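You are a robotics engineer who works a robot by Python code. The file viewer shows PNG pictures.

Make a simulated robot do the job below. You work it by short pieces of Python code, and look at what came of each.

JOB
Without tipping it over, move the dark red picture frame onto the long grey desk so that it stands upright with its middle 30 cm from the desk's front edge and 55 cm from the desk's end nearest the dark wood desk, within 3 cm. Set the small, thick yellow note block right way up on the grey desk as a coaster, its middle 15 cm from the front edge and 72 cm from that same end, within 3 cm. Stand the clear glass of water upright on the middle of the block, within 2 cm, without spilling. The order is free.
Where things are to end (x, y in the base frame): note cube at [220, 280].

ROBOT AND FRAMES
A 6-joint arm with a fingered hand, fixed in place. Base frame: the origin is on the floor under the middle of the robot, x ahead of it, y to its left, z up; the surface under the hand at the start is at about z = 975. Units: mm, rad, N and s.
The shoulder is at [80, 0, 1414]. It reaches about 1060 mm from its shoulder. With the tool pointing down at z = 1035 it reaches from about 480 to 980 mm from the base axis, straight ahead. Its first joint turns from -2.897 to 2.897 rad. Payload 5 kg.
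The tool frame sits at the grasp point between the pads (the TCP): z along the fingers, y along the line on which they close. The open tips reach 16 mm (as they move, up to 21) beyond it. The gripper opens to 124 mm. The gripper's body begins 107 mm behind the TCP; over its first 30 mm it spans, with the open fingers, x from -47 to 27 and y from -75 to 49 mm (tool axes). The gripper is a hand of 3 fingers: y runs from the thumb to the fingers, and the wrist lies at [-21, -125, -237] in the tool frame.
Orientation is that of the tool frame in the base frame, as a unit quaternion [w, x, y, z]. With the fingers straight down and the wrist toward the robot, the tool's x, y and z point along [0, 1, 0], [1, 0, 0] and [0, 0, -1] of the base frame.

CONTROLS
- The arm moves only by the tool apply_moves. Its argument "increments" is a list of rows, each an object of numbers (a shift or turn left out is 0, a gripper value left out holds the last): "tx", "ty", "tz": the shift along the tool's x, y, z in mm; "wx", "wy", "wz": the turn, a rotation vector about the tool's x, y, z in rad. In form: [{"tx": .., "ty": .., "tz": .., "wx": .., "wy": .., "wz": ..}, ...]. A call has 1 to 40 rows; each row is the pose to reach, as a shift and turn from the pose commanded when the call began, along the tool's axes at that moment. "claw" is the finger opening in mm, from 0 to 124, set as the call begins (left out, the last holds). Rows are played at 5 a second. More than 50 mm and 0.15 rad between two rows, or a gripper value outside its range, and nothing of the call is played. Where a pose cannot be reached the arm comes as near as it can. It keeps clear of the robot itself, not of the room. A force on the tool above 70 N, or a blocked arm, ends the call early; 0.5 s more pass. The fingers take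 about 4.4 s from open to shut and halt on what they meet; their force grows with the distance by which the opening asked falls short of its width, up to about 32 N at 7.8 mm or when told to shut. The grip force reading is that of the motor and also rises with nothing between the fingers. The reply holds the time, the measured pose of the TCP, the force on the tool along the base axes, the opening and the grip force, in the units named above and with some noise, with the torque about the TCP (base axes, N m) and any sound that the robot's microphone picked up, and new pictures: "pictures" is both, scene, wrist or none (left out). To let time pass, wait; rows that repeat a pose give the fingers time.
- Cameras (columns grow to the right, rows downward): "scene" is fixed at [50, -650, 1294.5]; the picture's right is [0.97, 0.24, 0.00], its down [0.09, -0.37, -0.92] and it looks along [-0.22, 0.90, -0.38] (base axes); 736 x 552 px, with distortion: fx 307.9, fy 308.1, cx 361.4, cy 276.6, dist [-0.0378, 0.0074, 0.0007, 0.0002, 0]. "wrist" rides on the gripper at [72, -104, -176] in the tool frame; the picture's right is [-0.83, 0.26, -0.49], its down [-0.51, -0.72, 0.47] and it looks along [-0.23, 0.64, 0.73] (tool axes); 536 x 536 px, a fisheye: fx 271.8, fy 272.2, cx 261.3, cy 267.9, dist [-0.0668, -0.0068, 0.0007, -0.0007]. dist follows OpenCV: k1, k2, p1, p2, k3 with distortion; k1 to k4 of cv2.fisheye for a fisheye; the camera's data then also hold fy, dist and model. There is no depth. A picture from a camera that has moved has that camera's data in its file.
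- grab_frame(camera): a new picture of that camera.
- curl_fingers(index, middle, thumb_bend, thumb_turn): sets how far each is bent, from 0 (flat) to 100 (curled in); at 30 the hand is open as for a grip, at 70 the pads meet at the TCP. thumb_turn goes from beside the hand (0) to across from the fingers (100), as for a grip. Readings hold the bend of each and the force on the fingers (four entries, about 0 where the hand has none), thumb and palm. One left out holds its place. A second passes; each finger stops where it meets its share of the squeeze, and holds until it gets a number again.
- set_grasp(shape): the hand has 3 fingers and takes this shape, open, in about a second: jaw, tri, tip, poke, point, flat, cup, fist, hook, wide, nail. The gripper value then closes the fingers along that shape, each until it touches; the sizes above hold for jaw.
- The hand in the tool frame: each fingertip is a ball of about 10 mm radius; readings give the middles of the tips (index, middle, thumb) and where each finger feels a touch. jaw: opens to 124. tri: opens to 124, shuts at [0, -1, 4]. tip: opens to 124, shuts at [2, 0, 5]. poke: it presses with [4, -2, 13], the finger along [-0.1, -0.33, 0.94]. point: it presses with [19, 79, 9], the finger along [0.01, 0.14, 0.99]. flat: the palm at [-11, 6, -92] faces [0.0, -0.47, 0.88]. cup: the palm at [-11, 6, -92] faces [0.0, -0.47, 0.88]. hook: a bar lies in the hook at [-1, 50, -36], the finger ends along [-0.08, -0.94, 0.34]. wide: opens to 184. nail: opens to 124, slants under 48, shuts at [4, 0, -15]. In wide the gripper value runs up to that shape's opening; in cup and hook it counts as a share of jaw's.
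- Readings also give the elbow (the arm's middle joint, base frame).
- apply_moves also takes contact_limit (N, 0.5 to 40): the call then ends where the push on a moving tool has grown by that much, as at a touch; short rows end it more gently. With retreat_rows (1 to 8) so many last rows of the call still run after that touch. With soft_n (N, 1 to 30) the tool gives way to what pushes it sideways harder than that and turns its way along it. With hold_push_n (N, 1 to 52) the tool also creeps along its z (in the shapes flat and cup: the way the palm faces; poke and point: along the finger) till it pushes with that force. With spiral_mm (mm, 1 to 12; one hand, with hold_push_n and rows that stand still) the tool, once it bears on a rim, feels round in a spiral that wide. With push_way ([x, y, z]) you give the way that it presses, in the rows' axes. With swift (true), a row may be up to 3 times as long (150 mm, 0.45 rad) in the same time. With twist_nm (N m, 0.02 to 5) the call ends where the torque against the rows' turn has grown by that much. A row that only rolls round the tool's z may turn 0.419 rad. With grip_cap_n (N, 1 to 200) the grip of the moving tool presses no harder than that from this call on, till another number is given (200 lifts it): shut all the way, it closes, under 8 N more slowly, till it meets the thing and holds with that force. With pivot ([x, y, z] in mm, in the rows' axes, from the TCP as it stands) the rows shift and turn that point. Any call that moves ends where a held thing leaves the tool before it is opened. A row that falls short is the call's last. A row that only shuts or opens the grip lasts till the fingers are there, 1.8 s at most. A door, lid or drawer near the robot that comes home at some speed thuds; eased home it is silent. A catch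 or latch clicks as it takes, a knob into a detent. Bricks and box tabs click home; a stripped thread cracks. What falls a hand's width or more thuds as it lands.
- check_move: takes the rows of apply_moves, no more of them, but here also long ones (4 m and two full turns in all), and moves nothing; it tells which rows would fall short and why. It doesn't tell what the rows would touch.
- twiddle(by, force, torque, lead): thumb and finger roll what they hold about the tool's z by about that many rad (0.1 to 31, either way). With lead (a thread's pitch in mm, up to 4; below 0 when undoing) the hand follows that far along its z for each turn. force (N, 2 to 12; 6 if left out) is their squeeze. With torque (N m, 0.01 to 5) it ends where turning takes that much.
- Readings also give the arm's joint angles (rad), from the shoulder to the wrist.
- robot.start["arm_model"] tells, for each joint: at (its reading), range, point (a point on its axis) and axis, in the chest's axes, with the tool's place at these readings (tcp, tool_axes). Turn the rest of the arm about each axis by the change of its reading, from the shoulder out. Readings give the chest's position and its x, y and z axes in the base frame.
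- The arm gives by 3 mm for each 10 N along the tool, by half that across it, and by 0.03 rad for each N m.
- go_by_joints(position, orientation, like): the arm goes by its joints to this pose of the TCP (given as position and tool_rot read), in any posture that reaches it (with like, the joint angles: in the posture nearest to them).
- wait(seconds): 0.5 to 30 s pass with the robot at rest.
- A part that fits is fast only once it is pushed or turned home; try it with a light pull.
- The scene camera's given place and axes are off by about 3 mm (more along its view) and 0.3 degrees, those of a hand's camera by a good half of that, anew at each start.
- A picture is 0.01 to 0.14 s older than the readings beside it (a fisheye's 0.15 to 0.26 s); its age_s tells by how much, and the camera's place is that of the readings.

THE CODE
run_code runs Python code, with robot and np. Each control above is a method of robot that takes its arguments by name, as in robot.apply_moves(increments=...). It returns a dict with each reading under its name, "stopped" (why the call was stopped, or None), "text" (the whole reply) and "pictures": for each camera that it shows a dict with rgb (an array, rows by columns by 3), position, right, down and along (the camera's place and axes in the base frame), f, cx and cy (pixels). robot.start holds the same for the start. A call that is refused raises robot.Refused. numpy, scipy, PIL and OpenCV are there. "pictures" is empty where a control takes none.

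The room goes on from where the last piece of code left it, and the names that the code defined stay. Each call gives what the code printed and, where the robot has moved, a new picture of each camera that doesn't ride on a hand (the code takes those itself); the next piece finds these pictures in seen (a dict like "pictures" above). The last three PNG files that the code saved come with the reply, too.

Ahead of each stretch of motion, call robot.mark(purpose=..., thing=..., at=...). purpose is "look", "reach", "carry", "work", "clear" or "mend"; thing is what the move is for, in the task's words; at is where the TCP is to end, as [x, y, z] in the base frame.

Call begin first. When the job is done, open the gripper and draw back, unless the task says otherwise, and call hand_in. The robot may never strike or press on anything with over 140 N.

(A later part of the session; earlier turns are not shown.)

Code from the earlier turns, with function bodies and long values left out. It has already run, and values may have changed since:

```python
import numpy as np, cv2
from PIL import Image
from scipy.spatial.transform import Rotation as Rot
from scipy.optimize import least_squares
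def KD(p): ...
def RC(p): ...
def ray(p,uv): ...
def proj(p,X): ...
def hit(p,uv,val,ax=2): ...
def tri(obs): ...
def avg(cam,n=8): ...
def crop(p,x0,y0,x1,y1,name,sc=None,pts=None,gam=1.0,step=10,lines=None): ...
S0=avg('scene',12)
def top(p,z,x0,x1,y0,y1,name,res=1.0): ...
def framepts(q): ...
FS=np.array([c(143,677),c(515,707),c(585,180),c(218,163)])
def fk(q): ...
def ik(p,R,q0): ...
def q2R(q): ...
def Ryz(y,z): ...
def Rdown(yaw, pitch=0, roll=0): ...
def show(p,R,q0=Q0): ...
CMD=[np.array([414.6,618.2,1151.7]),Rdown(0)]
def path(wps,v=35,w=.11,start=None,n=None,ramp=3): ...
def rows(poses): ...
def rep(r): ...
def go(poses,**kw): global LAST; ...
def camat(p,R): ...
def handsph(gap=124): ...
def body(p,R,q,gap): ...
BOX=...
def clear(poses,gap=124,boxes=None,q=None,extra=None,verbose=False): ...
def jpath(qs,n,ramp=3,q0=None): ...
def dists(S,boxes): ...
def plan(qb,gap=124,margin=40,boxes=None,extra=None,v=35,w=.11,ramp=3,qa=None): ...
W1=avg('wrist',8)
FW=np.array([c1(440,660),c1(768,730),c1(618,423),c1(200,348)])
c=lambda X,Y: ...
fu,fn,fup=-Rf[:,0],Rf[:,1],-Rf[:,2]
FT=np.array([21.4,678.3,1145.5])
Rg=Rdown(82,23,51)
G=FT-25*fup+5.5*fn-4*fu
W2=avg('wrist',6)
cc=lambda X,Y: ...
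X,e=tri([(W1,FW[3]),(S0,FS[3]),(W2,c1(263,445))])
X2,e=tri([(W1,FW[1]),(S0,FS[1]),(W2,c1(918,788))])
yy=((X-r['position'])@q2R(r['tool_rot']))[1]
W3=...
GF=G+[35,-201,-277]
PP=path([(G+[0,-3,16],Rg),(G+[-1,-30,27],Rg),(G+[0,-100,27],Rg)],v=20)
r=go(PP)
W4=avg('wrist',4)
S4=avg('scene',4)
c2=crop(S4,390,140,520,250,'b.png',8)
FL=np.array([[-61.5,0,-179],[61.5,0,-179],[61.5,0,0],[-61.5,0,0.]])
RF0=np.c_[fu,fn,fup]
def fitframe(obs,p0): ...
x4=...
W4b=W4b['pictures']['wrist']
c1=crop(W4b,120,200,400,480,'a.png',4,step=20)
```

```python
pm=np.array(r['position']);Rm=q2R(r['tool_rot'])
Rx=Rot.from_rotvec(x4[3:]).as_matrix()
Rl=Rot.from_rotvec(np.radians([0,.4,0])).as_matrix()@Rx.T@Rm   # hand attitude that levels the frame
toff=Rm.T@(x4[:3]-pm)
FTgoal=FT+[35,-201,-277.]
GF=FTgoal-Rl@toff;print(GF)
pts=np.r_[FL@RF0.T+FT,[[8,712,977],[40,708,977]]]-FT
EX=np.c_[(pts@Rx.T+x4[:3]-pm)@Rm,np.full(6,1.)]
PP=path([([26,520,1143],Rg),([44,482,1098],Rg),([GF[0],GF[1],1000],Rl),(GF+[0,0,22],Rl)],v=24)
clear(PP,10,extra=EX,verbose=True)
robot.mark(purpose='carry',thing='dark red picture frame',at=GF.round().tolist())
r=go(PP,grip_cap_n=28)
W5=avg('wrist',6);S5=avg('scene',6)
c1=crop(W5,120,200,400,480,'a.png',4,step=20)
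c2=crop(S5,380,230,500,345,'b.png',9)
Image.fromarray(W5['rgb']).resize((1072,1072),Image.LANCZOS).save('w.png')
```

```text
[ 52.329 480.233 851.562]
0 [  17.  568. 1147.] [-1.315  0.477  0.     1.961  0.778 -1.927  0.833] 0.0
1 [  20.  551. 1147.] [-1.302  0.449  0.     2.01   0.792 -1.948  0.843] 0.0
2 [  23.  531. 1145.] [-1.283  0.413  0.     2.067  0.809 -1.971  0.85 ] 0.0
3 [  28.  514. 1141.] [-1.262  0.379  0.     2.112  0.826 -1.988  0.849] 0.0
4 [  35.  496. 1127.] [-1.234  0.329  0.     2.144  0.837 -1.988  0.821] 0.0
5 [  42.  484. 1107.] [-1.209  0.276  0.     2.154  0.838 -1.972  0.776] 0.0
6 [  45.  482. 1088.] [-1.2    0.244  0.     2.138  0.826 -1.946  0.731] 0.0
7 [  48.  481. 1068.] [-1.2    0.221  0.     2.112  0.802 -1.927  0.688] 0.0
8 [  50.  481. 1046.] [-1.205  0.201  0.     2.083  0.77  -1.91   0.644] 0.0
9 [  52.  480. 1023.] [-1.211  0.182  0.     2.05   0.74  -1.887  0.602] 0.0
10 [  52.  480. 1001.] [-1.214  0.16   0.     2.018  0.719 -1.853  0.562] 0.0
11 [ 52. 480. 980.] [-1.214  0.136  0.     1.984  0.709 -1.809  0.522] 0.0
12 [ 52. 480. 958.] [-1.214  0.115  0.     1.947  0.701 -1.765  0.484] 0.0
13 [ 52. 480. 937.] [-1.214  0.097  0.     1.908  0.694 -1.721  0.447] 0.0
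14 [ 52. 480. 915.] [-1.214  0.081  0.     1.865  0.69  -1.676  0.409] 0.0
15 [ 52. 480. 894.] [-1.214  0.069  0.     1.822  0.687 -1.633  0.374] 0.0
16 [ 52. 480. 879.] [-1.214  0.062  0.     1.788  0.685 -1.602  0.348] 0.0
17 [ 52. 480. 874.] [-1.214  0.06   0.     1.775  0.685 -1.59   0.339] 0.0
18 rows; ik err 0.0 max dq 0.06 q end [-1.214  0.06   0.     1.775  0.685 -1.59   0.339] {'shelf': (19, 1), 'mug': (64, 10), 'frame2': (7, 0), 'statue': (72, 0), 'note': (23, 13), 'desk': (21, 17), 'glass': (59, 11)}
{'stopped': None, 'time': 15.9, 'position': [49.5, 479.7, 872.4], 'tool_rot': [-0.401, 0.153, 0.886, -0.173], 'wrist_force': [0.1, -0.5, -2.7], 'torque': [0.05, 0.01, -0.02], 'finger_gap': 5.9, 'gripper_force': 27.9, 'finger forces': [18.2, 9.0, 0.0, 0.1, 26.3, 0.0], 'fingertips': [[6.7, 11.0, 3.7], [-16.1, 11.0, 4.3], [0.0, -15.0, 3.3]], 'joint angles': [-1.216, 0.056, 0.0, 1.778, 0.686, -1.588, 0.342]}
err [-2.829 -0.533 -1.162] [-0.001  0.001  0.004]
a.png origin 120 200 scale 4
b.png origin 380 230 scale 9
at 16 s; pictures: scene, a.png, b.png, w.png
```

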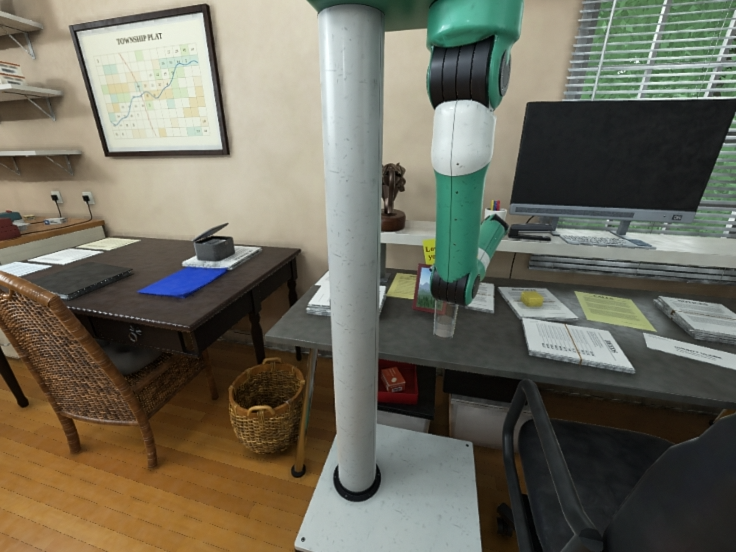

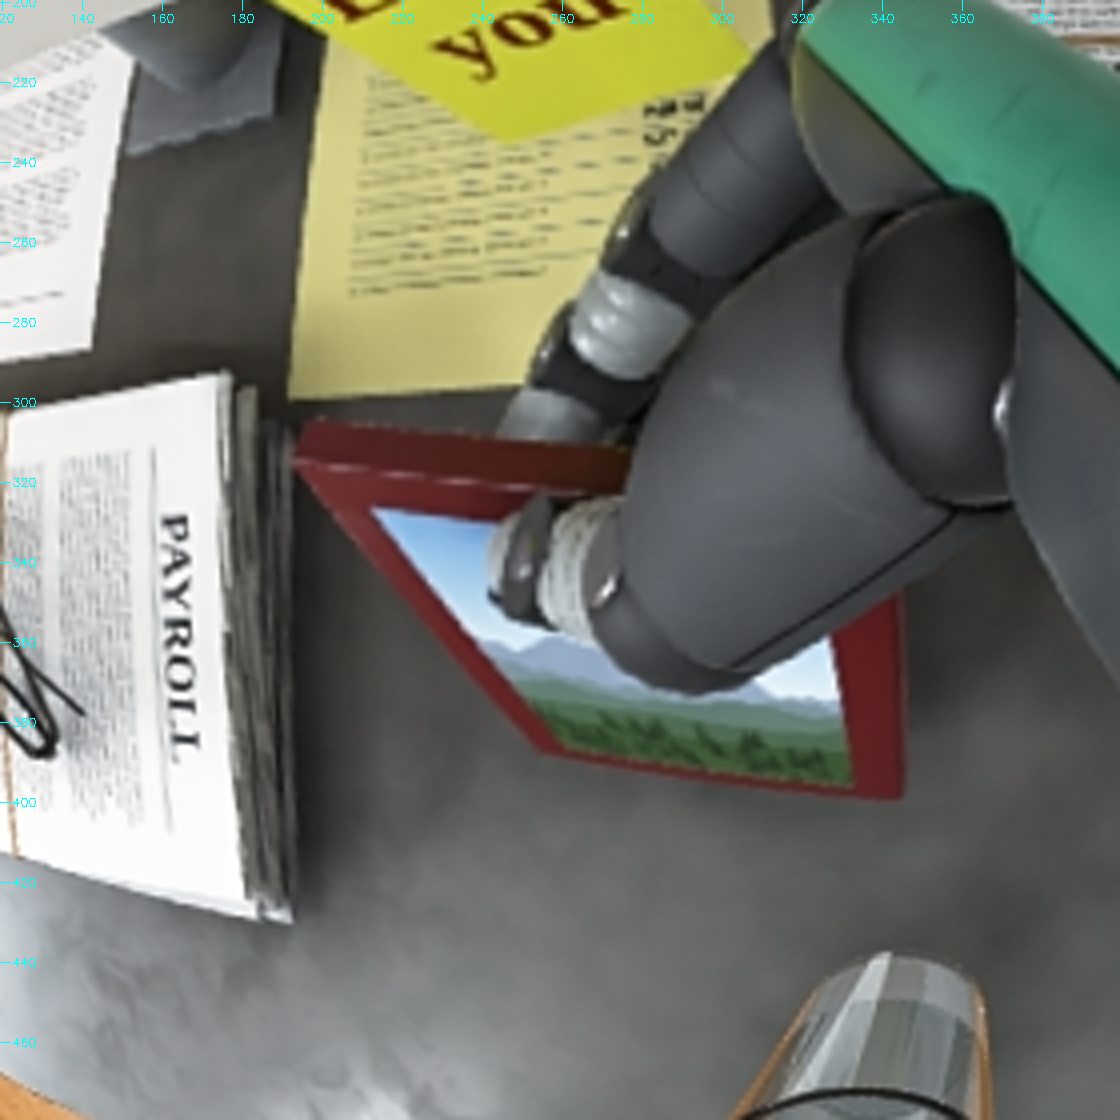

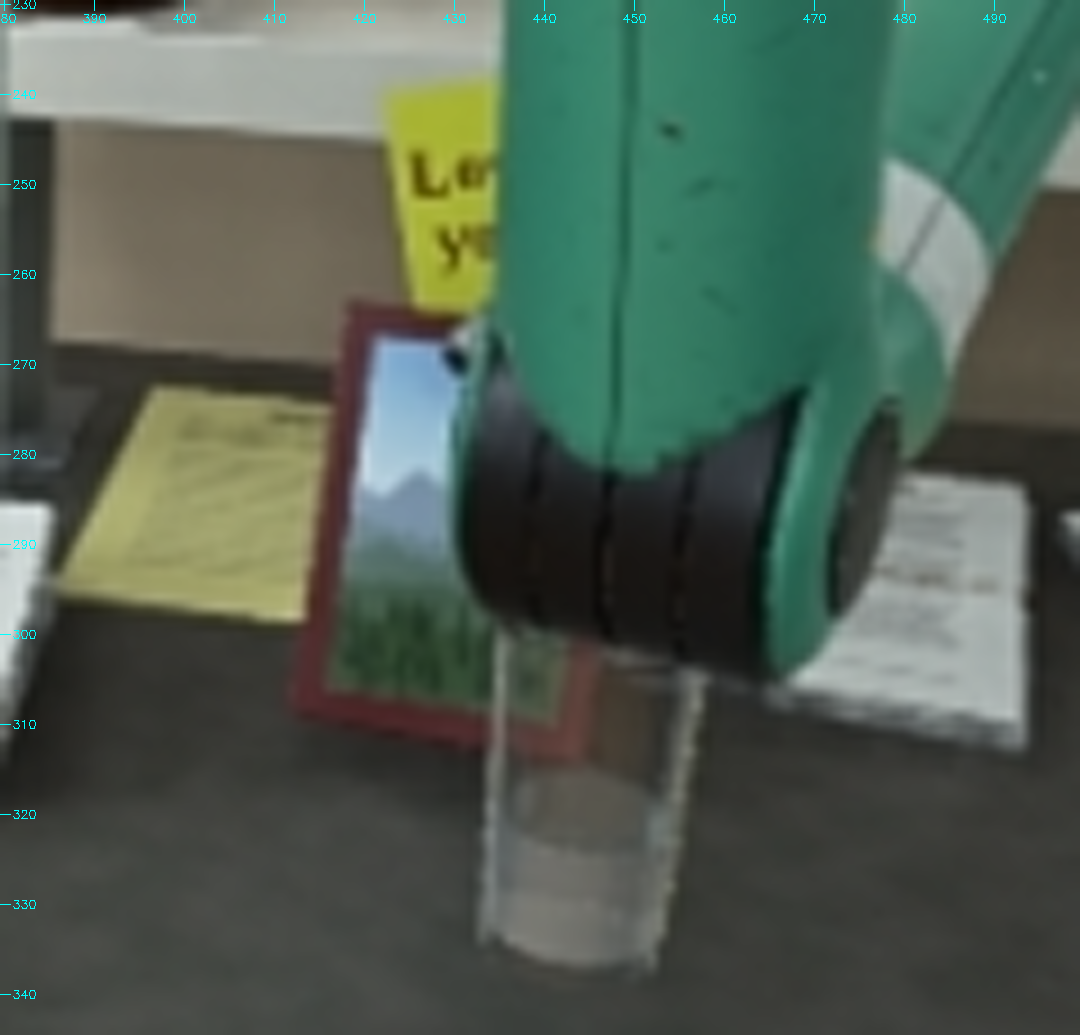

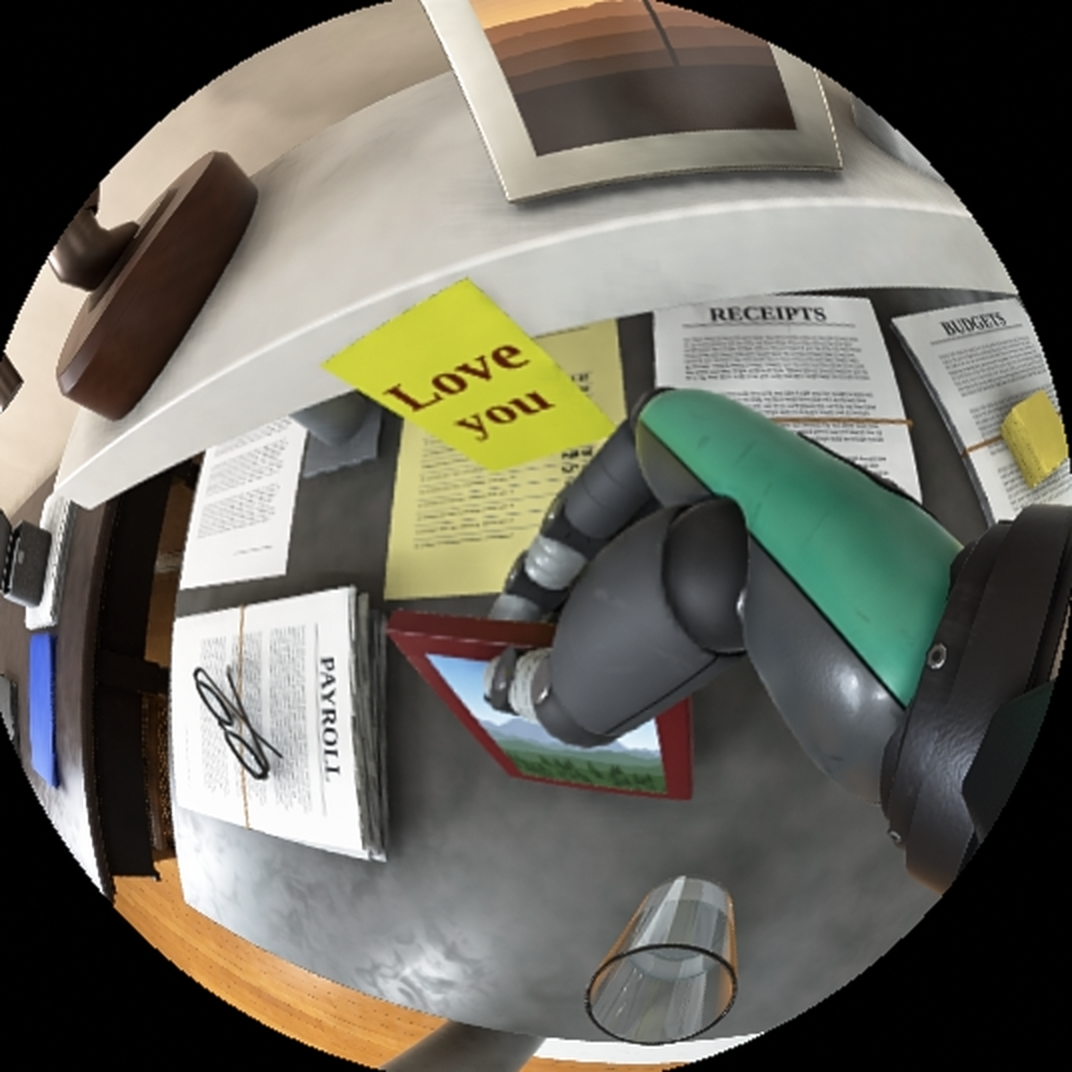

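```python
x5=fitframe([(W5,3,c1(291,461)),(W5,0,c1(540,752)),(W5,1,c1(901,798)),(S5,0,c2(290,714)),(S5,1,c2(587,767)),(S5,3,c2(350,299))],FTgoal)
print('goal',FTgoal)
print('yellow corner',tri([(W5,c1(288,400)),(S5,c2(52,595))]))
print('desk corner',tri([(W5,(91.8,450.5)),(W1,(136.5,490)),(S0,(264.3,334.8))]))
print('edge',hit(W5,(223,510.5),699),hit(W5,(300,520),699),hit(W5,(87,415),699))
```

```text
top [ 54.819 477.023 890.1  ] rot deg [-2.009 -0.07  -1.238] res [ 0.   0.   0.3  0.   0.5  0.  -0.8 -0.4 -1.5 -0.3 -0.1 -0.2]
goal [ 56.4 477.3 868.5]
yellow corner (array([-142.397,  554.458,  701.628]), array([ 0.188,  0.043, -0.344, -0.338]))
desk corner (array([-501.022,  154.278,  698.082]), array([ 0.71 ,  0.344, -0.084, -0.482, -0.344, -0.687]))
edge [-97.129 147.958 699.   ] [ 42.573 153.479 699.   ] [-498.238  267.11   699.   ]
at 16 s; pictures: none, as the robot has not moved
```

```python
Rl2=Rot.from_rotvec(np.radians([1.6,.2,0])).as_matrix()@Rl
p0=CMD[0].copy()
PP=[(p0+[.5,0,-4],Rot.from_rotvec(np.radians([.5,.07,0])).as_matrix()@Rl),(p0+[1,0,-9],Rot.from_rotvec(np.radians([1.1,.14,0])).as_matrix()@Rl)]+[(p0+[1.5,0,-d],Rl2) for d in (13.5,17,19,20.5,22,23.5,25,26.5,28,29.5)]
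robot.mark(purpose='carry',thing='dark red picture frame',at=GF.round().tolist())
r=go(PP,contact_limit=3)
W6=avg('wrist',4);S6=avg('scene',4)
c1=crop(W6,120,200,400,480,'a.png',4,step=20)
c2=crop(S6,380,230,500,345,'b.png',9)
c3=crop(W6,476,170,536,270,'c.png',11)
```

```text
time: 17.7
position: [53.5, 481.6, 854.4]
tool_rot: [-0.404, 0.149, 0.888, -0.16]
wrist_force: [0.8, -0.3, -1.9]
torque: [0.03, 0.06, 0.03]
finger_gap: 5.5
gripper_force: 27.8
shape: jaw
bend: [70.0, 70.0, 67.0, 100.0]
finger forces: [17.3, 9.3, 0.1, 0.1, 25.7, 0.0]
fingertips: [[6.7, 11.0, 3.7], [-16.1, 11.0, 4.3], [0.0, -15.0, 3.3]]
touch: [[7.3, 4.3, 4.1], [-15.8, 4.5, 4.8], [0.5, -7.9, 2.9]]
joint angles: [-1.208, 0.045, 0.0, 1.738, 0.696, -1.534, 0.286]
elbow: [99.3, 54.2, 999.2]
joints allow a turn about the tool's z of: [1.047, -1.92]
chest position: [0.6, 0.6, 1412.8]
chest axes: [[1.0, 0.0, 0.0], [0.0, 1.0, -0.0001], [0.0, 0.0001, 1.0]]
stopped in row 7: the force on the tool changed by as much as was asked; the commanded pose now lies on the row's line, as far along as the tool got
err [-0.329  1.367 10.338] [-0.001 -0.002  0.   ]
a.png origin 120 200 scale 4
b.png origin 380 230 scale 9
c.png origin 476 170 scale 11
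at 18 s; pictures: scene, a.png, b.png, c.png
```

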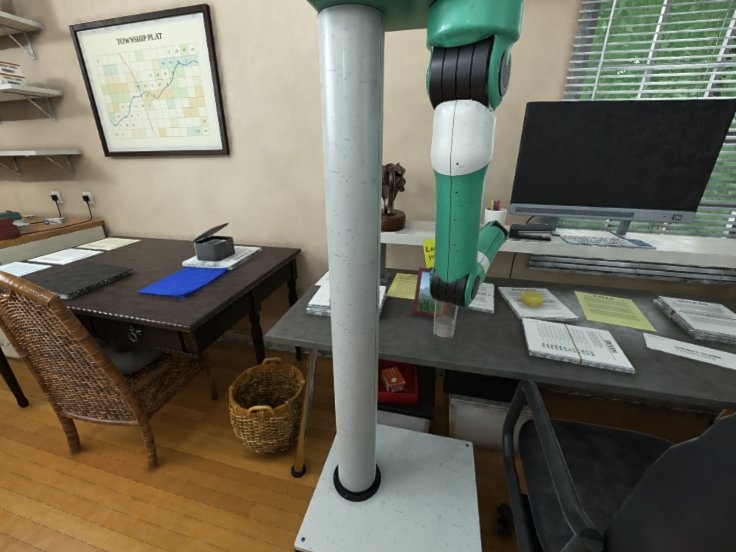

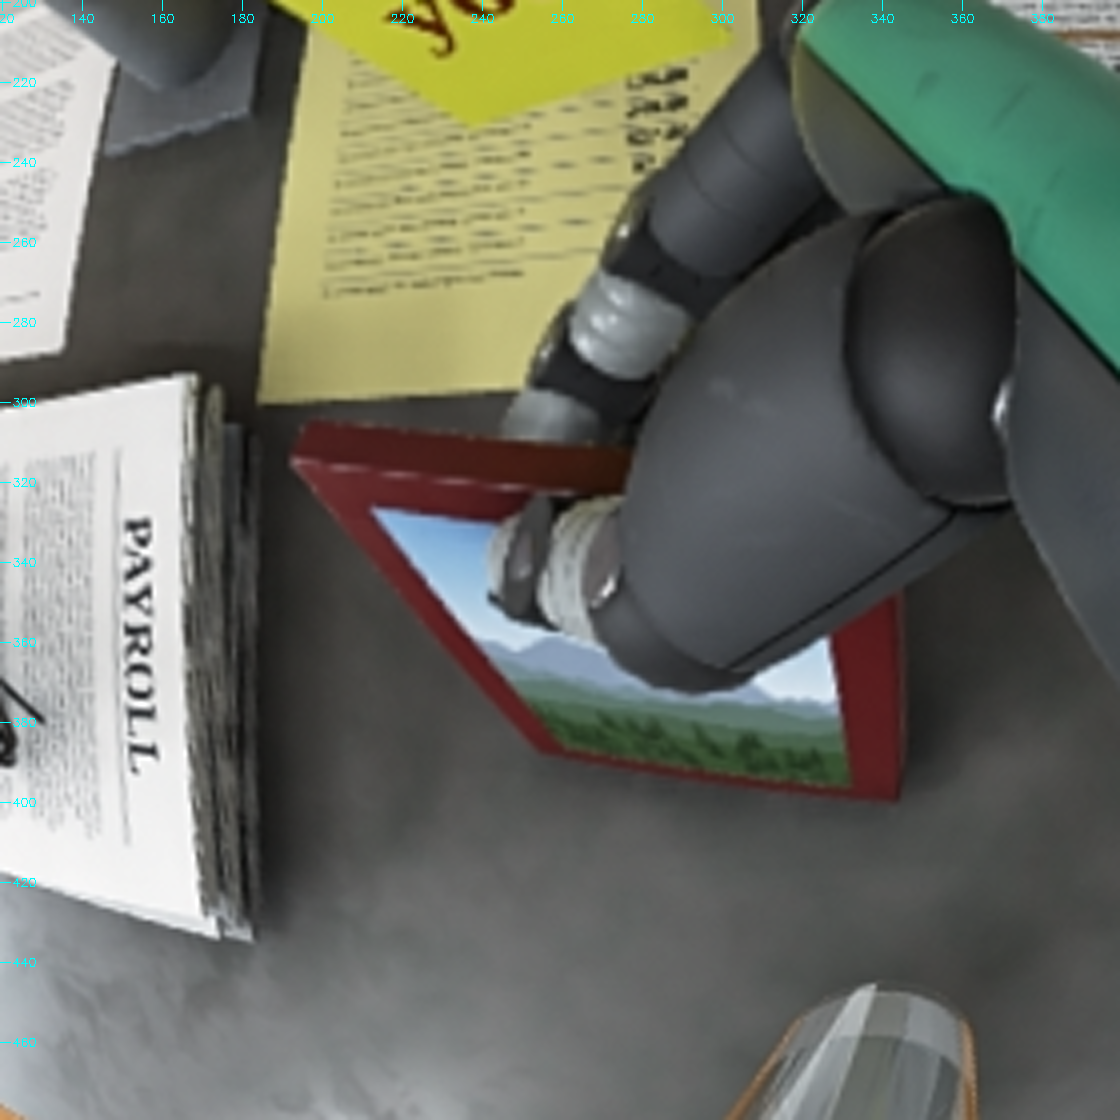

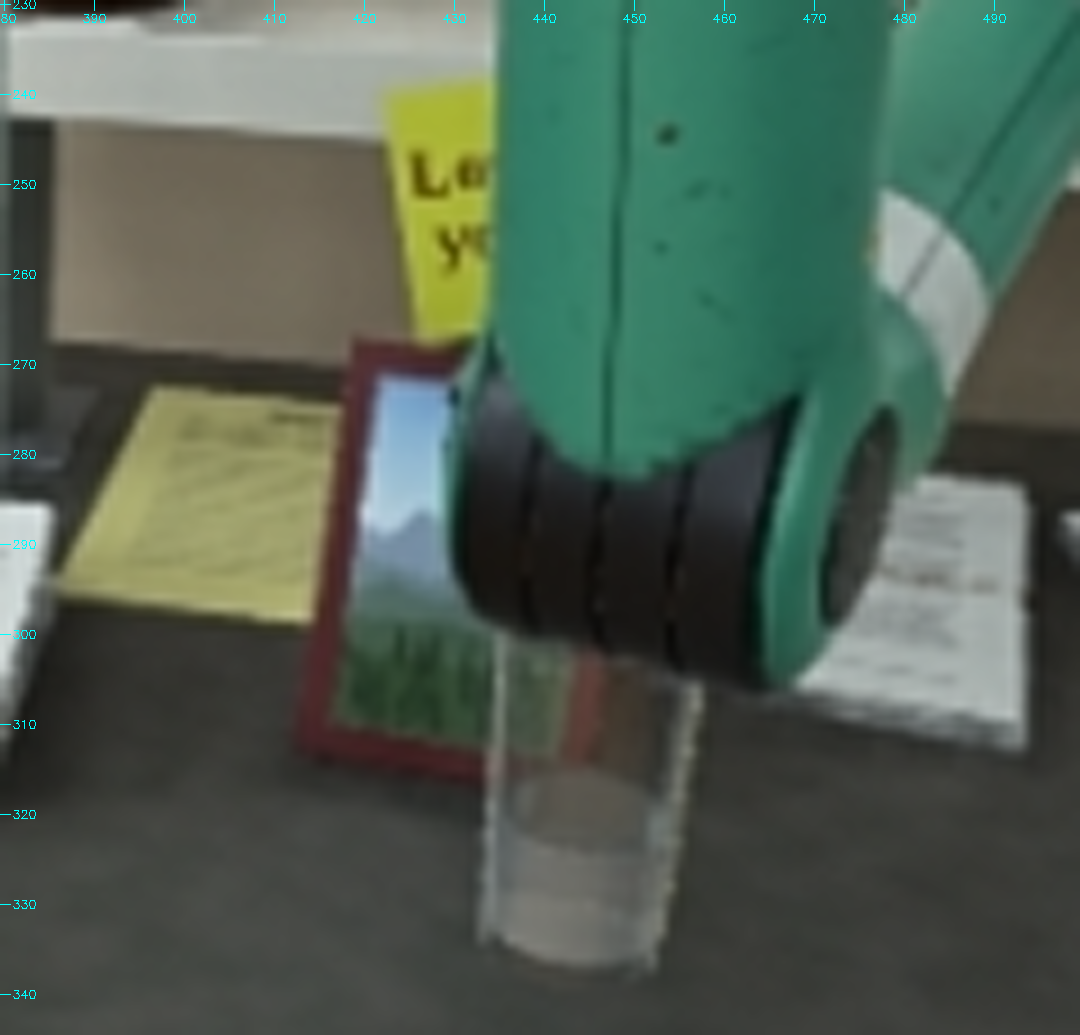

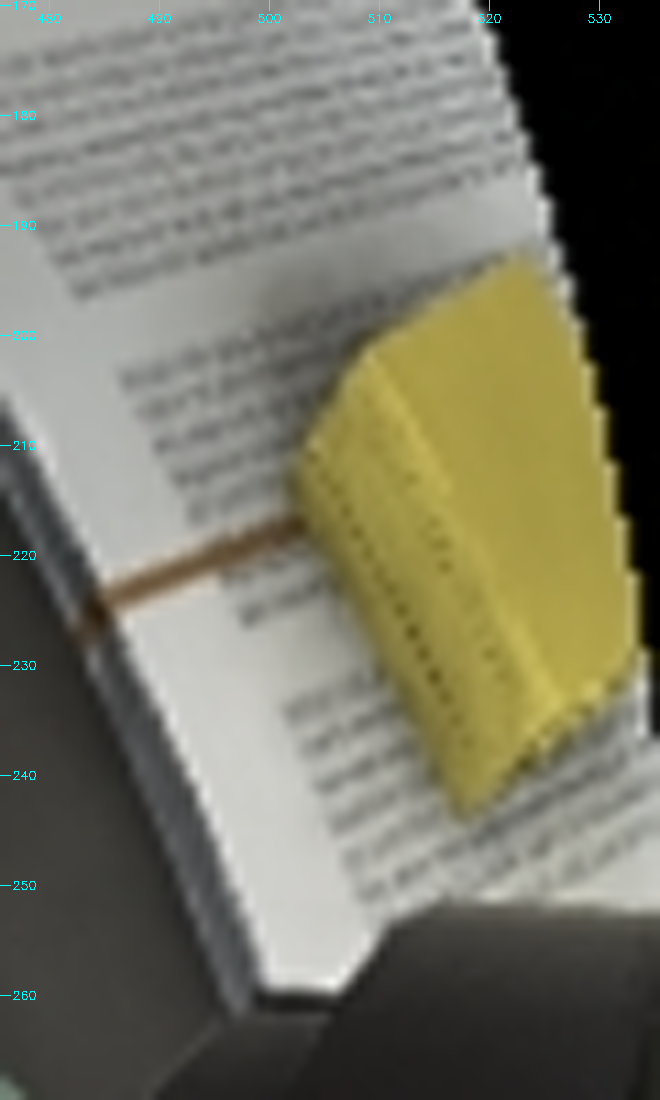

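```python
x6=fitframe([(W6,3,c1(291,461)),(W6,0,c1(540,752)),(W6,1,c1(899,800)),(S6,0,c2(294,752)),(S6,3,c2(353,338))],FTgoal)
cb=lambda X,Y:np.array([(X+.5)/10-.5+420,(Y+.5)/10-.5+275])
BO={'tbl':[(S0,cb(1018,168)),(W6,c3(368,343))],'tbr':[(S0,cb(1155,163)),(W6,c3(530,250))],'tfl':[(S0,cb(1092,234)),(W6,c3(562,722))],'bbl':[(S0,cb(1008,245)),(W6,c3(288,472))],'bfl':[(S0,cb(1076,318)),(W6,c3(465,828))]}
for k,o in BO.items():print(k,tri(o))
robot.mark(purpose='clear',thing='dark red picture frame',at=[130,470,930])
r=go([(CMD[0]+[0,0,-1],CMD[1])],claw=50)
if r['finger_gap']<45: r=go([tuple(CMD)],claw=50)
W7=avg('wrist',4);S7=avg('scene',4)
c1=crop(W7,120,200,400,480,'a.png',4,step=20)
c2=crop(S7,380,230,500,345,'b.png',9)
```

```text
top [ 58.776 478.48  869.587] rot deg [-0.581 -0.373 -1.489] res [-0.1 -0.  -0.1 -0.1  0.2  0.  -0.3 -0.1  0.2  0.4]
tbl (array([416.488, 621.136, 751.445]), array([-0.504,  0.455,  0.327, -0.175]))
tbr (array([472.546, 634.958, 753.406]), array([-0.469,  0.523,  0.383, -0.22 ]))
tfl (array([431.16 , 561.924, 750.644]), array([-0.678,  0.623,  0.489, -0.201]))
bbl (array([417.787, 622.175, 713.854]), array([-1.   ,  0.787,  0.637, -0.309]))
bfl (array([432.49 , 563.307, 712.451]), array([-0.779,  0.625,  0.545, -0.206]))
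{'stopped': None, 'time': 18.3, 'position': [53.1, 480.8, 855.6], 'tool_rot': [-0.404, 0.149, 0.888, -0.16], 'wrist_force': [-0.3, 0.9, -0.5], 'torque': [0.01, 0.02, -0.02], 'finger_gap': 8.4, 'gripper_force': 0.1, 'finger forces': [0.7, 1.0, 0.1, 0.0, 1.1, 0.1], 'fingertips': [[7.2, 11.6, 4.9], [-16.3, 12.9, 5.6], [-0.5, -17.7, 3.5]], 'joint angles': [-1.206, 0.047, 0.0, 1.735, 0.696, -1.534, 0.284]}
err [-0.4 -0.8  2.2] [0. 0. 0.]
{'stopped': None, 'time': 19.1, 'position': [52.9, 480.6, 855.4], 'tool_rot': [-0.403, 0.149, 0.889, -0.161], 'wrist_force': [0.2, -0.5, 0.0], 'torque': [0.01, 0.01, -0.03], 'finger_gap': 46.6, 'gripper_force': 0.1, 'finger forces': [0.0, 0.1, 0.0, 0.0, 0.0, 0.0], 'fingertips': [[8.1, 34.4, 5.1], [-14.8, 33.8, 5.1], [0.1, -35.0, 4.6]], 'joint angles': [-1.208, 0.047, 0.0, 1.735, 0.695, -1.534, 0.286]}
err [-0.6 -1.   2. ] [-0.002 -0.002  0.001]
a.png origin 120 200 scale 4
b.png origin 380 230 scale 9
at 19 s; pictures: scene, a.png, b.png
```

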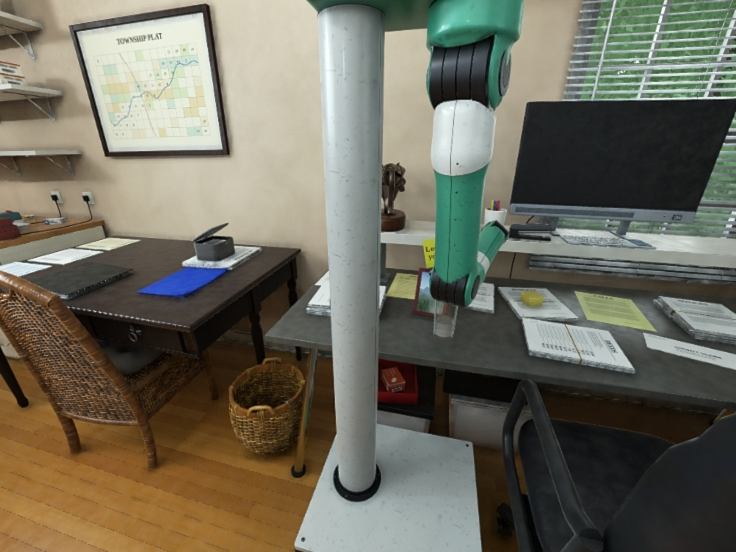

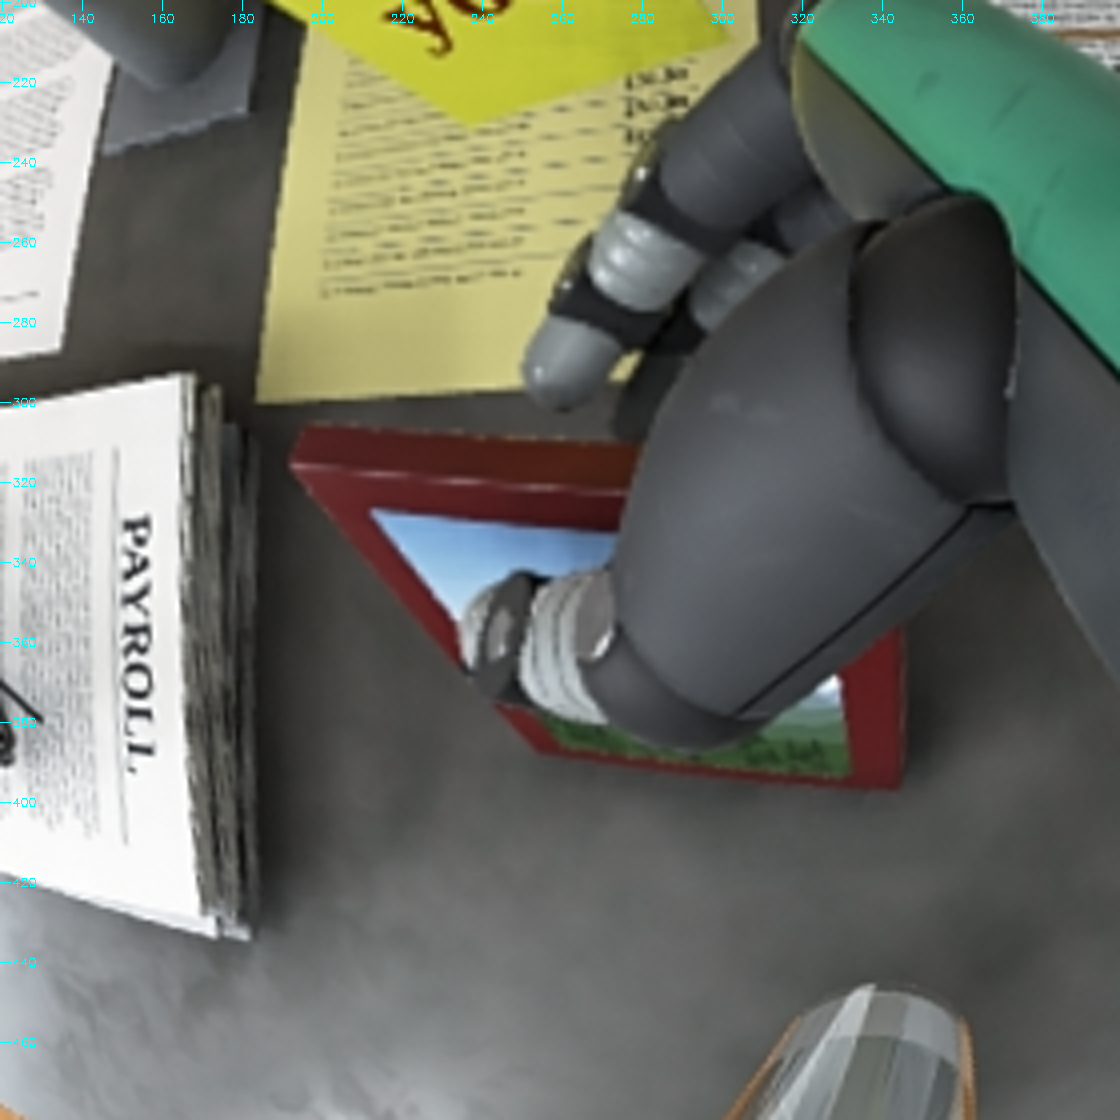

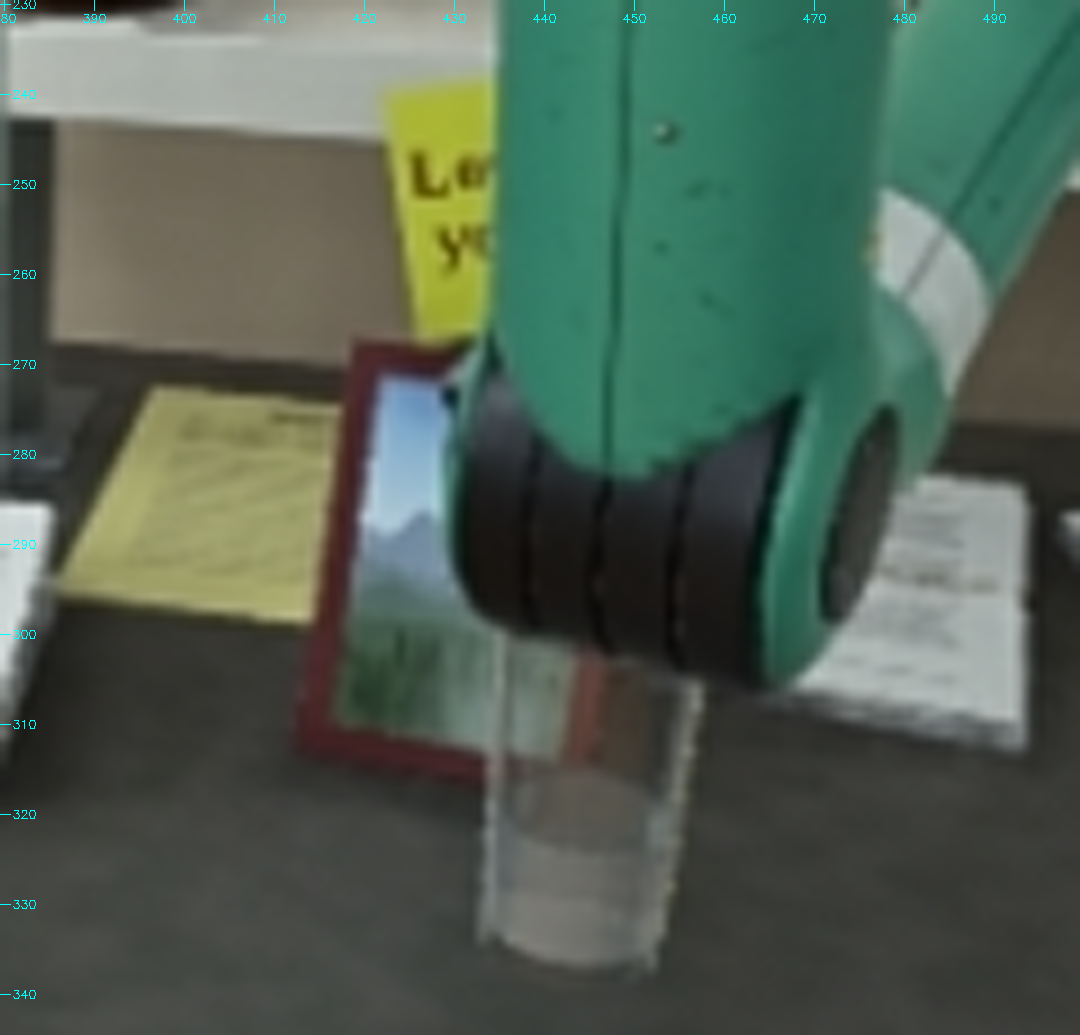

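```python
BOX['frame']=([-18,400,700],[122,520,872]);BOX['block']=([416,561,713],[490,637,752]);BOX['note']=([5,570,875],[90,581,965])
B=np.array([452.5,598.5,733.]);Rb=Rdown(104,0)
def slerp(A,B_,s): return (Rot.from_matrix(A)*Rot.from_rotvec(s*Rot.from_matrix(A.T@B_).as_rotvec())).as_matrix()
p0,Rc=CMD
PRE=B+[8,-32,66]
PP=path([(p0+45*fu+24*fup,Rc),(p0+120*fu+34*fup,slerp(Rc,Rb,.12)),([330,490,855],slerp(Rc,Rb,.65)),(PRE,Rb)],v=32)
clear(PP,100,verbose=True)
Rx6=Rot.from_rotvec(x6[3:]).as_matrix()@RF0
for p,R in PP[:8]:
    t=np.array([[8,34,5],[-16,34,5],[0,-35,4]])@R.T+p-x6[:3];print((t@Rx6).round().ravel())
clear([(B+[0,0,40],Rb),(B,Rb)],100)
clear([(np.array([221,293,722.]),Rdown(90))],100)
```

```text
0 [ 60. 482. 857.] [-1.194  0.055  0.     1.731  0.701 -1.544  0.279] 0.0
1 [ 78. 484. 868.] [-1.158  0.078  0.     1.732  0.709 -1.585  0.267] 0.0
2 [103. 485. 876.] [-1.107  0.107  0.     1.719  0.721 -1.63   0.24 ] 0.0
3 [131. 482. 881.] [-1.057  0.133  0.     1.709  0.719 -1.669  0.184] 0.0
4 [159. 479. 884.] [-1.012  0.159  0.     1.701  0.705 -1.701  0.105] 0.0
5 [187. 478. 884.] [-0.975  0.188  0.     1.681  0.688 -1.717  0.019] 0.0
6 [215. 479. 882.] [-0.945  0.215  0.     1.657  0.663 -1.718 -0.085] 0.0
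7 [243. 481. 877.] [-0.92   0.239  0.     1.633  0.633 -1.705 -0.204] 0.0
8 [271. 483. 871.] [-0.898  0.26   0.     1.608  0.604 -1.679 -0.329] 0.0
9 [298. 486. 864.] [-0.877  0.278  0.     1.579  0.581 -1.645 -0.452] 0.0
10 [324. 489. 857.] [-0.856  0.297  0.     1.543  0.566 -1.607 -0.565] 0.0
11 [348. 494. 850.] [-0.837  0.322  0.     1.495  0.557 -1.567 -0.664] 0.0
12 [372. 503. 841.] [-0.823  0.354  0.     1.43   0.551 -1.517 -0.759] 0.0
13 [396. 516. 832.] [-0.815  0.395  0.     1.346  0.549 -1.456 -0.851] 0.0
14 [419. 531. 821.] [-0.81   0.444  0.     1.243  0.551 -1.386 -0.941] 0.0
15 [440. 548. 811.] [-0.808  0.5    0.     1.122  0.558 -1.309 -1.029] 0.0
16 [455. 562. 802.] [-0.807  0.549  0.     1.018  0.568 -1.246 -1.094] 0.0
17 [460. 566. 799.] [-0.807  0.569  0.     0.975  0.572 -1.222 -1.119] 0.0
18 rows; ik err 0.0 max dq 0.13 q end [-0.807  0.569  0.     0.975  0.572 -1.222 -1.119] {'shelf': (-7, 17), 'mug': (28, 8), 'frame2': (79, 3), 'note': (5, 0), 'desk': (85, 17), 'glass': (88, 0), 'deeds': (78, 16), 'stack': (67, 17), 'frame': (-2, 0), 'block': (32, 17)}
[ -9.  42.  -7.   7.  43. -25.  -2. -27. -12.]
[  8.  43.   4.  24.  43. -14.  15. -26.  -1.]
[ 33.  44.  13.  49.  44.  -4.  40. -25.   9.]
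[ 61.  43.  19.  77.  44.   2.  69. -25.  13.]
[ 89.  43.  23. 106.  45.   6.  98. -25.  15.]
[116.  47.  25. 134.  49.  10. 126. -21.  15.]
[142.  53.  25. 162.  56.  11. 155. -15.  13.]
[169.  60.  24. 189.  64.  12. 183.  -7.   9.]
2 rows; ik err 0.0 max dq 1.45 q end [-0.851  0.748  0.     0.464  0.667 -0.926 -1.298] {'shelf': (-7, 0), 'desk': (19, 1), 'deeds': (69, 1), 'stack': (1, 1), 'block': (5, 1)}
1 rows; ik err 0.0 max dq 1.19 q end [-0.803 -0.416  0.     1.935  0.495 -1.077 -0.907] {'desk': (8, 0), 'glass': (48, 0), 'column': (3, 0), 'frame': (81, 0)}
at 19 s; pictures: none, as the robot has not moved
```

```python
qq=np.array([-0.807,0.569,0,0.975,0.572,-1.222,-1.119])
for a in [(104,-8,0),(104,-12,0),(104,-10,20),(104,-10,35),(104,0,35),(104,-5,45),(14,0,25),(14,0,32)]:
    R=Rdown(*a);print(a,'tips z open',(np.array([[8,55,5],[-16,55,5],[0,-56,4]])@R.T)[:,2],'shut',(np.array([[8,39,5],[-16,39,5],[0,-40,4]])@R.T)[:,2])
    clear([(B+[8,-30,50],R),(B+[0,0,38],R),(B+[0,0,4],R)],90,q=qq if a[0]>90 else np.array([-.97,.3,0,1.1,-.1,-.6,.9]))
    for yw in ([90] if a[0]>90 else [0,14,90]):
        clear([(np.array([221,293,724.]),Rdown(yw,*a[1:]))],80,q=qq if yw>80 else np.array([-1.1,-.6,0,1.9,-.3,-.6,1.2]))
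```

```text
(104, -8, 0) tips z open [  2.703   2.703 -11.755] shut [ 0.476  0.476 -9.528]
3 rows; ik err 0.0 max dq 0.22 q end [-0.809  0.678  0.     0.552  0.836 -0.936 -1.422] {'shelf': (9, 1), 'desk': (17, 2), 'deeds': (64, 0), 'stack': (0, 2), 'block': (1, 2)}
1 rows; ik err 0.0 max dq 1.03 q end [-0.699 -0.46   0.     1.913  0.695 -1.007 -1.12 ] {'desk': (5, 0), 'glass': (48, 0), 'column': (-12, 0), 'frame': (86, 0)}
(104, -12, 0) tips z open [  6.544   6.544 -15.556] shut [  3.218   3.218 -12.229]
3 rows; ik err 0.0 max dq 0.26 q end [-0.788  0.664  0.     0.542  0.938 -0.929 -1.51 ] {'shelf': (16, 1), 'desk': (13, 2), 'deeds': (63, 0), 'stack': (-4, 2), 'block': (1, 2)}
1 rows; ik err 0.0 max dq 1.04 q end [-0.643 -0.475  0.     1.89   0.808 -0.99  -1.24 ] {'desk': (1, 0), 'glass': (48, 0), 'column': (-20, 0), 'frame': (87, 0)}
(104, -10, 20) tips z open [  7.618  -0.466 -13.426] shut [  4.84   -3.244 -10.648]
3 rows; ik err 37.2 max dq 0.77 q end [-0.761  0.85   0.     0.203  0.997 -1.    -1.474] {'shelf': (17, 1), 'desk': (15, 2), 'deeds': (63, 0), 'stack': (-2, 2), 'block': (0, 2)}
1 rows; ik err 0.0 max dq 0.86 q end [-0.501 -0.295  0.     1.726  0.895 -1.375 -1.14 ] {'desk': (3, 0), 'glass': (56, 0), 'column': (12, 0)}
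(104, -10, 35) tips z open [ 10.036  -3.521 -12.951] shut [  7.258  -6.299 -10.173]
3 rows; ik err 72.1 max dq 0.77 q end [-0.739  0.849  0.     0.202  1.02  -1.085 -1.356] {'shelf': (24, 1), 'desk': (15, 2), 'deeds': (63, 0), 'stack': (-2, 2), 'block': (0, 2)}
1 rows; ik err 0.0 max dq 0.73 q end [-0.439 -0.157  0.     1.517  0.986 -1.569 -1.086] {'desk': (3, 0), 'glass': (56, 0), 'deeds': (77, 0), 'column': (61, 0)}
(104, 0, 35) tips z open [  0.493 -13.273  -3.277] shut [  0.493 -13.273  -3.277]
3 rows; ik err 70.8 max dq 0.77 q end [-0.771  0.878  0.     0.203  0.87  -1.072 -1.195] {'shelf': (-1, 1), 'desk': (14, 2), 'deeds': (69, 0), 'stack': (-3, 2), 'block': (-1, 2)}
1 rows; ik err 0.0 max dq 0.71 q end [-0.519 -0.142  0.     1.571  0.848 -1.577 -0.903] {'desk': (1, 0), 'glass': (56, 0), 'deeds': (81, 0), 'column': (68, 0)}
(104, -5, 45) tips z open [ 6.907 -9.999 -7.698] shut [  5.512 -11.394  -6.304]
3 rows; ik err 93.6 max dq 0.77 q end [-0.737  0.858  0.     0.203  0.98  -1.126 -1.201] {'shelf': (22, 1), 'desk': (17, 2), 'deeds': (66, 0), 'stack': (0, 2), 'block': (-3, 2)}
1 rows; ik err 0.0 max dq 0.63 q end [-0.447 -0.063  0.     1.376  0.984 -1.663 -0.97 ] {'desk': (4, 0), 'glass': (56, 0), 'deeds': (59, 0), 'column': (88, 0)}
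(14, 0, 25) tips z open [ -1.151 -11.293  -3.625] shut [ -1.151 -11.293  -3.625]
3 rows; ik err 0.0 max dq 0.25 q end [-1.016  0.334  0.     1.094 -0.278 -0.703  1.064] {'shelf': (-15, 1), 'mug': (17, 1), 'desk': (16, 2), 'stack': (-1, 2), 'block': (1, 2)}
1 rows; ik err 0.0 max dq 0.70 q end [-1.478 -0.542  0.     1.925 -0.727 -1.024  1.902] {'desk': (3, 0), 'glass': (12, 0), 'deeds': (68, 0), 'column': (78, 0)}
1 rows; ik err 0.0 max dq 0.23 q end [-1.249 -0.587  0.     1.946 -0.514 -0.729  1.429] {'desk': (3, 0), 'glass': (17, 0), 'deeds': (62, 0), 'column': (59, 0)}
1 rows; ik err 0.0 max dq 0.79 q end [-0.573 -0.223  0.     1.71   0.765 -1.468 -0.925] {'desk': (3, 0), 'glass': (56, 0), 'column': (40, 0)}
(14, 0, 32) tips z open [ -0.001 -12.719  -3.392] shut [ -0.001 -12.719  -3.392]
3 rows; ik err 0.0 max dq 0.24 q end [-0.982  0.298  0.     1.102 -0.167 -0.584  1.029] {'shelf': (6, 1), 'mug': (31, 1), 'desk': (15, 2), 'stack': (-2, 2), 'block': (0, 2)}
1 rows; ik err 0.0 max dq 0.85 q end [-1.463 -0.584  0.     1.898 -0.805 -0.874  2.049] {'desk': (2, 0), 'glass': (16, 0), 'deeds': (67, 0), 'column': (78, 0)}
1 rows; ik err 0.0 max dq 0.19 q end [-1.153 -0.619  0.     1.913 -0.437 -0.531  1.39 ] {'desk': (2, 0), 'glass': (17, 0), 'deeds': (60, 0), 'column': (48, 0)}
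1 rows; ik err 0.0 max dq 0.74 q end [-0.533 -0.166  0.     1.615  0.824 -1.547 -0.91 ] {'desk': (2, 0), 'glass': (56, 0), 'deeds': (86, 0), 'column': (59, 0)}
at 19 s; pictures: none, as the robot has not moved
```

```python
print('column',hit(S0,(328.5,250),0,1),hit(S0,(380.3,250),0,1),'shelf under',hit(S0,(400,243.6),581,1),hit(W5,(350,147.5),581,1))
Rb=Rdown(104,-5);ex=np.array([np.cos(np.radians(14)),np.sin(np.radians(14)),0]);ey=np.array([-ex[1],ex[0],0]);ez=np.array([0,0,1.])
GB=np.array([452.8,598.2,739.])
PP=path([(p0+45*fu+24*fup,Rc),(p0+120*fu+32*fup,slerp(Rc,Rb,.14)),([280,515,835],slerp(Rc,Rb,.62)),(GB-88*ex+36*ez,slerp(Rc,Rb,.97)),(GB-42*ex+13*ez,Rb),(GB,Rb)],v=28)
clear(PP,98,verbose=True)
for p,R in PP[:10]:
    t=np.array([[8,34,5],[-16,34,5],[0,-35,4]])@R.T+p-x6[:3];print((t@Rx6).round().ravel())
print(robot.check_move(increments=rows(PP))['text'])
print(robot.check_move(increments=rows([(np.array([300,400,850.]),Rb),(GB,Rb),(np.array([300,400,780.]),Rb),(np.array([221,293,726.]),Rdown(90,-5)),(np.array([221,293,880.]),Rdown(80)),(np.array([106,301,810.]),Rdown(70)),(np.array([221,293,850.]),Rdown(70))]))['text'])
```

```text
column [-190.724    0.    1076.168] [ -67.798    0.    1085.528] shelf under [-90.98  581.    932.774] [140.51  581.    933.445]
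0 [ 59. 482. 857.] [-1.196  0.054  0.     1.731  0.701 -1.542  0.279] 0.0
1 [ 75. 484. 866.] [-1.163  0.074  0.     1.733  0.708 -1.579  0.269] 0.0
2 [ 97. 485. 875.] [-1.118  0.101  0.     1.724  0.718 -1.621  0.248] 0.0
3 [122. 483. 879.] [-1.072  0.124  0.     1.711  0.721 -1.654  0.201] 0.0
4 [148. 479. 882.] [-1.029  0.142  0.     1.71   0.71  -1.681  0.128] 0.0
5 [172. 477. 883.] [-0.994  0.16   0.     1.706  0.694 -1.695  0.047] 0.0
6 [195. 479. 880.] [-0.97   0.18   0.     1.689  0.675 -1.69  -0.042] 0.0
7 [216. 485. 873.] [-0.957  0.198  0.     1.664  0.649 -1.662 -0.149] 0.0
8 [236. 493. 862.] [-0.949  0.214  0.     1.631  0.623 -1.615 -0.266] 0.0
9 [255. 502. 850.] [-0.943  0.229  0.     1.591  0.601 -1.557 -0.385] 0.0
10 [274. 512. 838.] [-0.937  0.245  0.     1.547  0.587 -1.497 -0.497] 0.0
11 [293. 523. 827.] [-0.93   0.264  0.     1.497  0.58  -1.437 -0.601] 0.0
12 [311. 536. 815.] [-0.929  0.286  0.     1.436  0.577 -1.365 -0.709] 0.0
13 [328. 551. 802.] [-0.928  0.313  0.     1.363  0.581 -1.289 -0.818] 0.0
14 [345. 565. 789.] [-0.923  0.346  0.     1.277  0.594 -1.216 -0.921] 0.0
15 [364. 576. 777.] [-0.911  0.387  0.     1.18   0.614 -1.156 -1.01 ] 0.0
16 [385. 582. 765.] [-0.89   0.437  0.     1.068  0.64  -1.109 -1.091] 0.0
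17 [408. 587. 754.] [-0.867  0.499  0.     0.937  0.672 -1.063 -1.172] 0.0
18 [430. 592. 746.] [-0.845  0.578  0.     0.779  0.707 -1.016 -1.249] 0.0
19 [447. 597. 741.] [-0.829  0.653  0.     0.631  0.742 -0.971 -1.321] 0.0
20 [453. 598. 739.] [-0.824  0.688  0.     0.562  0.76  -0.95  -1.354] 0.0
21 rows; ik err 0.0 max dq 0.16 q end [-0.824  0.688  0.     0.562  0.76  -0.95  -1.354] {'shelf': (0, 12), 'mug': (26, 9), 'frame2': (80, 3), 'note': (6, 0), 'desk': (21, 20), 'glass': (88, 0), 'deeds': (63, 16), 'stack': (3, 20), 'frame': (-3, 0), 'block': (2, 17)}
[-10.  42.  -8.   6.  43. -25.  -3. -27. -12.]
[  5.  42.   2.  22.  43. -15.  13. -27.  -2.]
[ 27.  43.  12.  44.  43.  -6.  35. -26.   7.]
[ 52.  44.  17.  69.  44.  -1.  60. -25.  11.]
[ 78.  43.  20.  95.  45.   3.  86. -25.  12.]
[101.  44.  22. 120.  47.   7. 111. -24.  13.]
[122.  50.  23. 141.  53.   9. 134. -17.  11.]
[141.  61.  21. 161.  65.   8. 155.  -5.   5.]
[158.  75.  16. 179.  80.   6. 175.  10.  -2.]
[175.  91.  11. 197.  97.   3. 194.  27. -10.]
every row is in reach
fingertips at the last pose, as now bent (base frame): [[437.0, 628.0, 738.0], [460.0, 634.0, 738.0], [462.0, 564.0, 733.0]]
every row is in reach
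fingertips at the last pose, as now bent (base frame): [[226.0, 327.0, 846.0], [247.0, 319.0, 846.0], [210.0, 259.0, 847.0]]
at 19 s; pictures: scene
```

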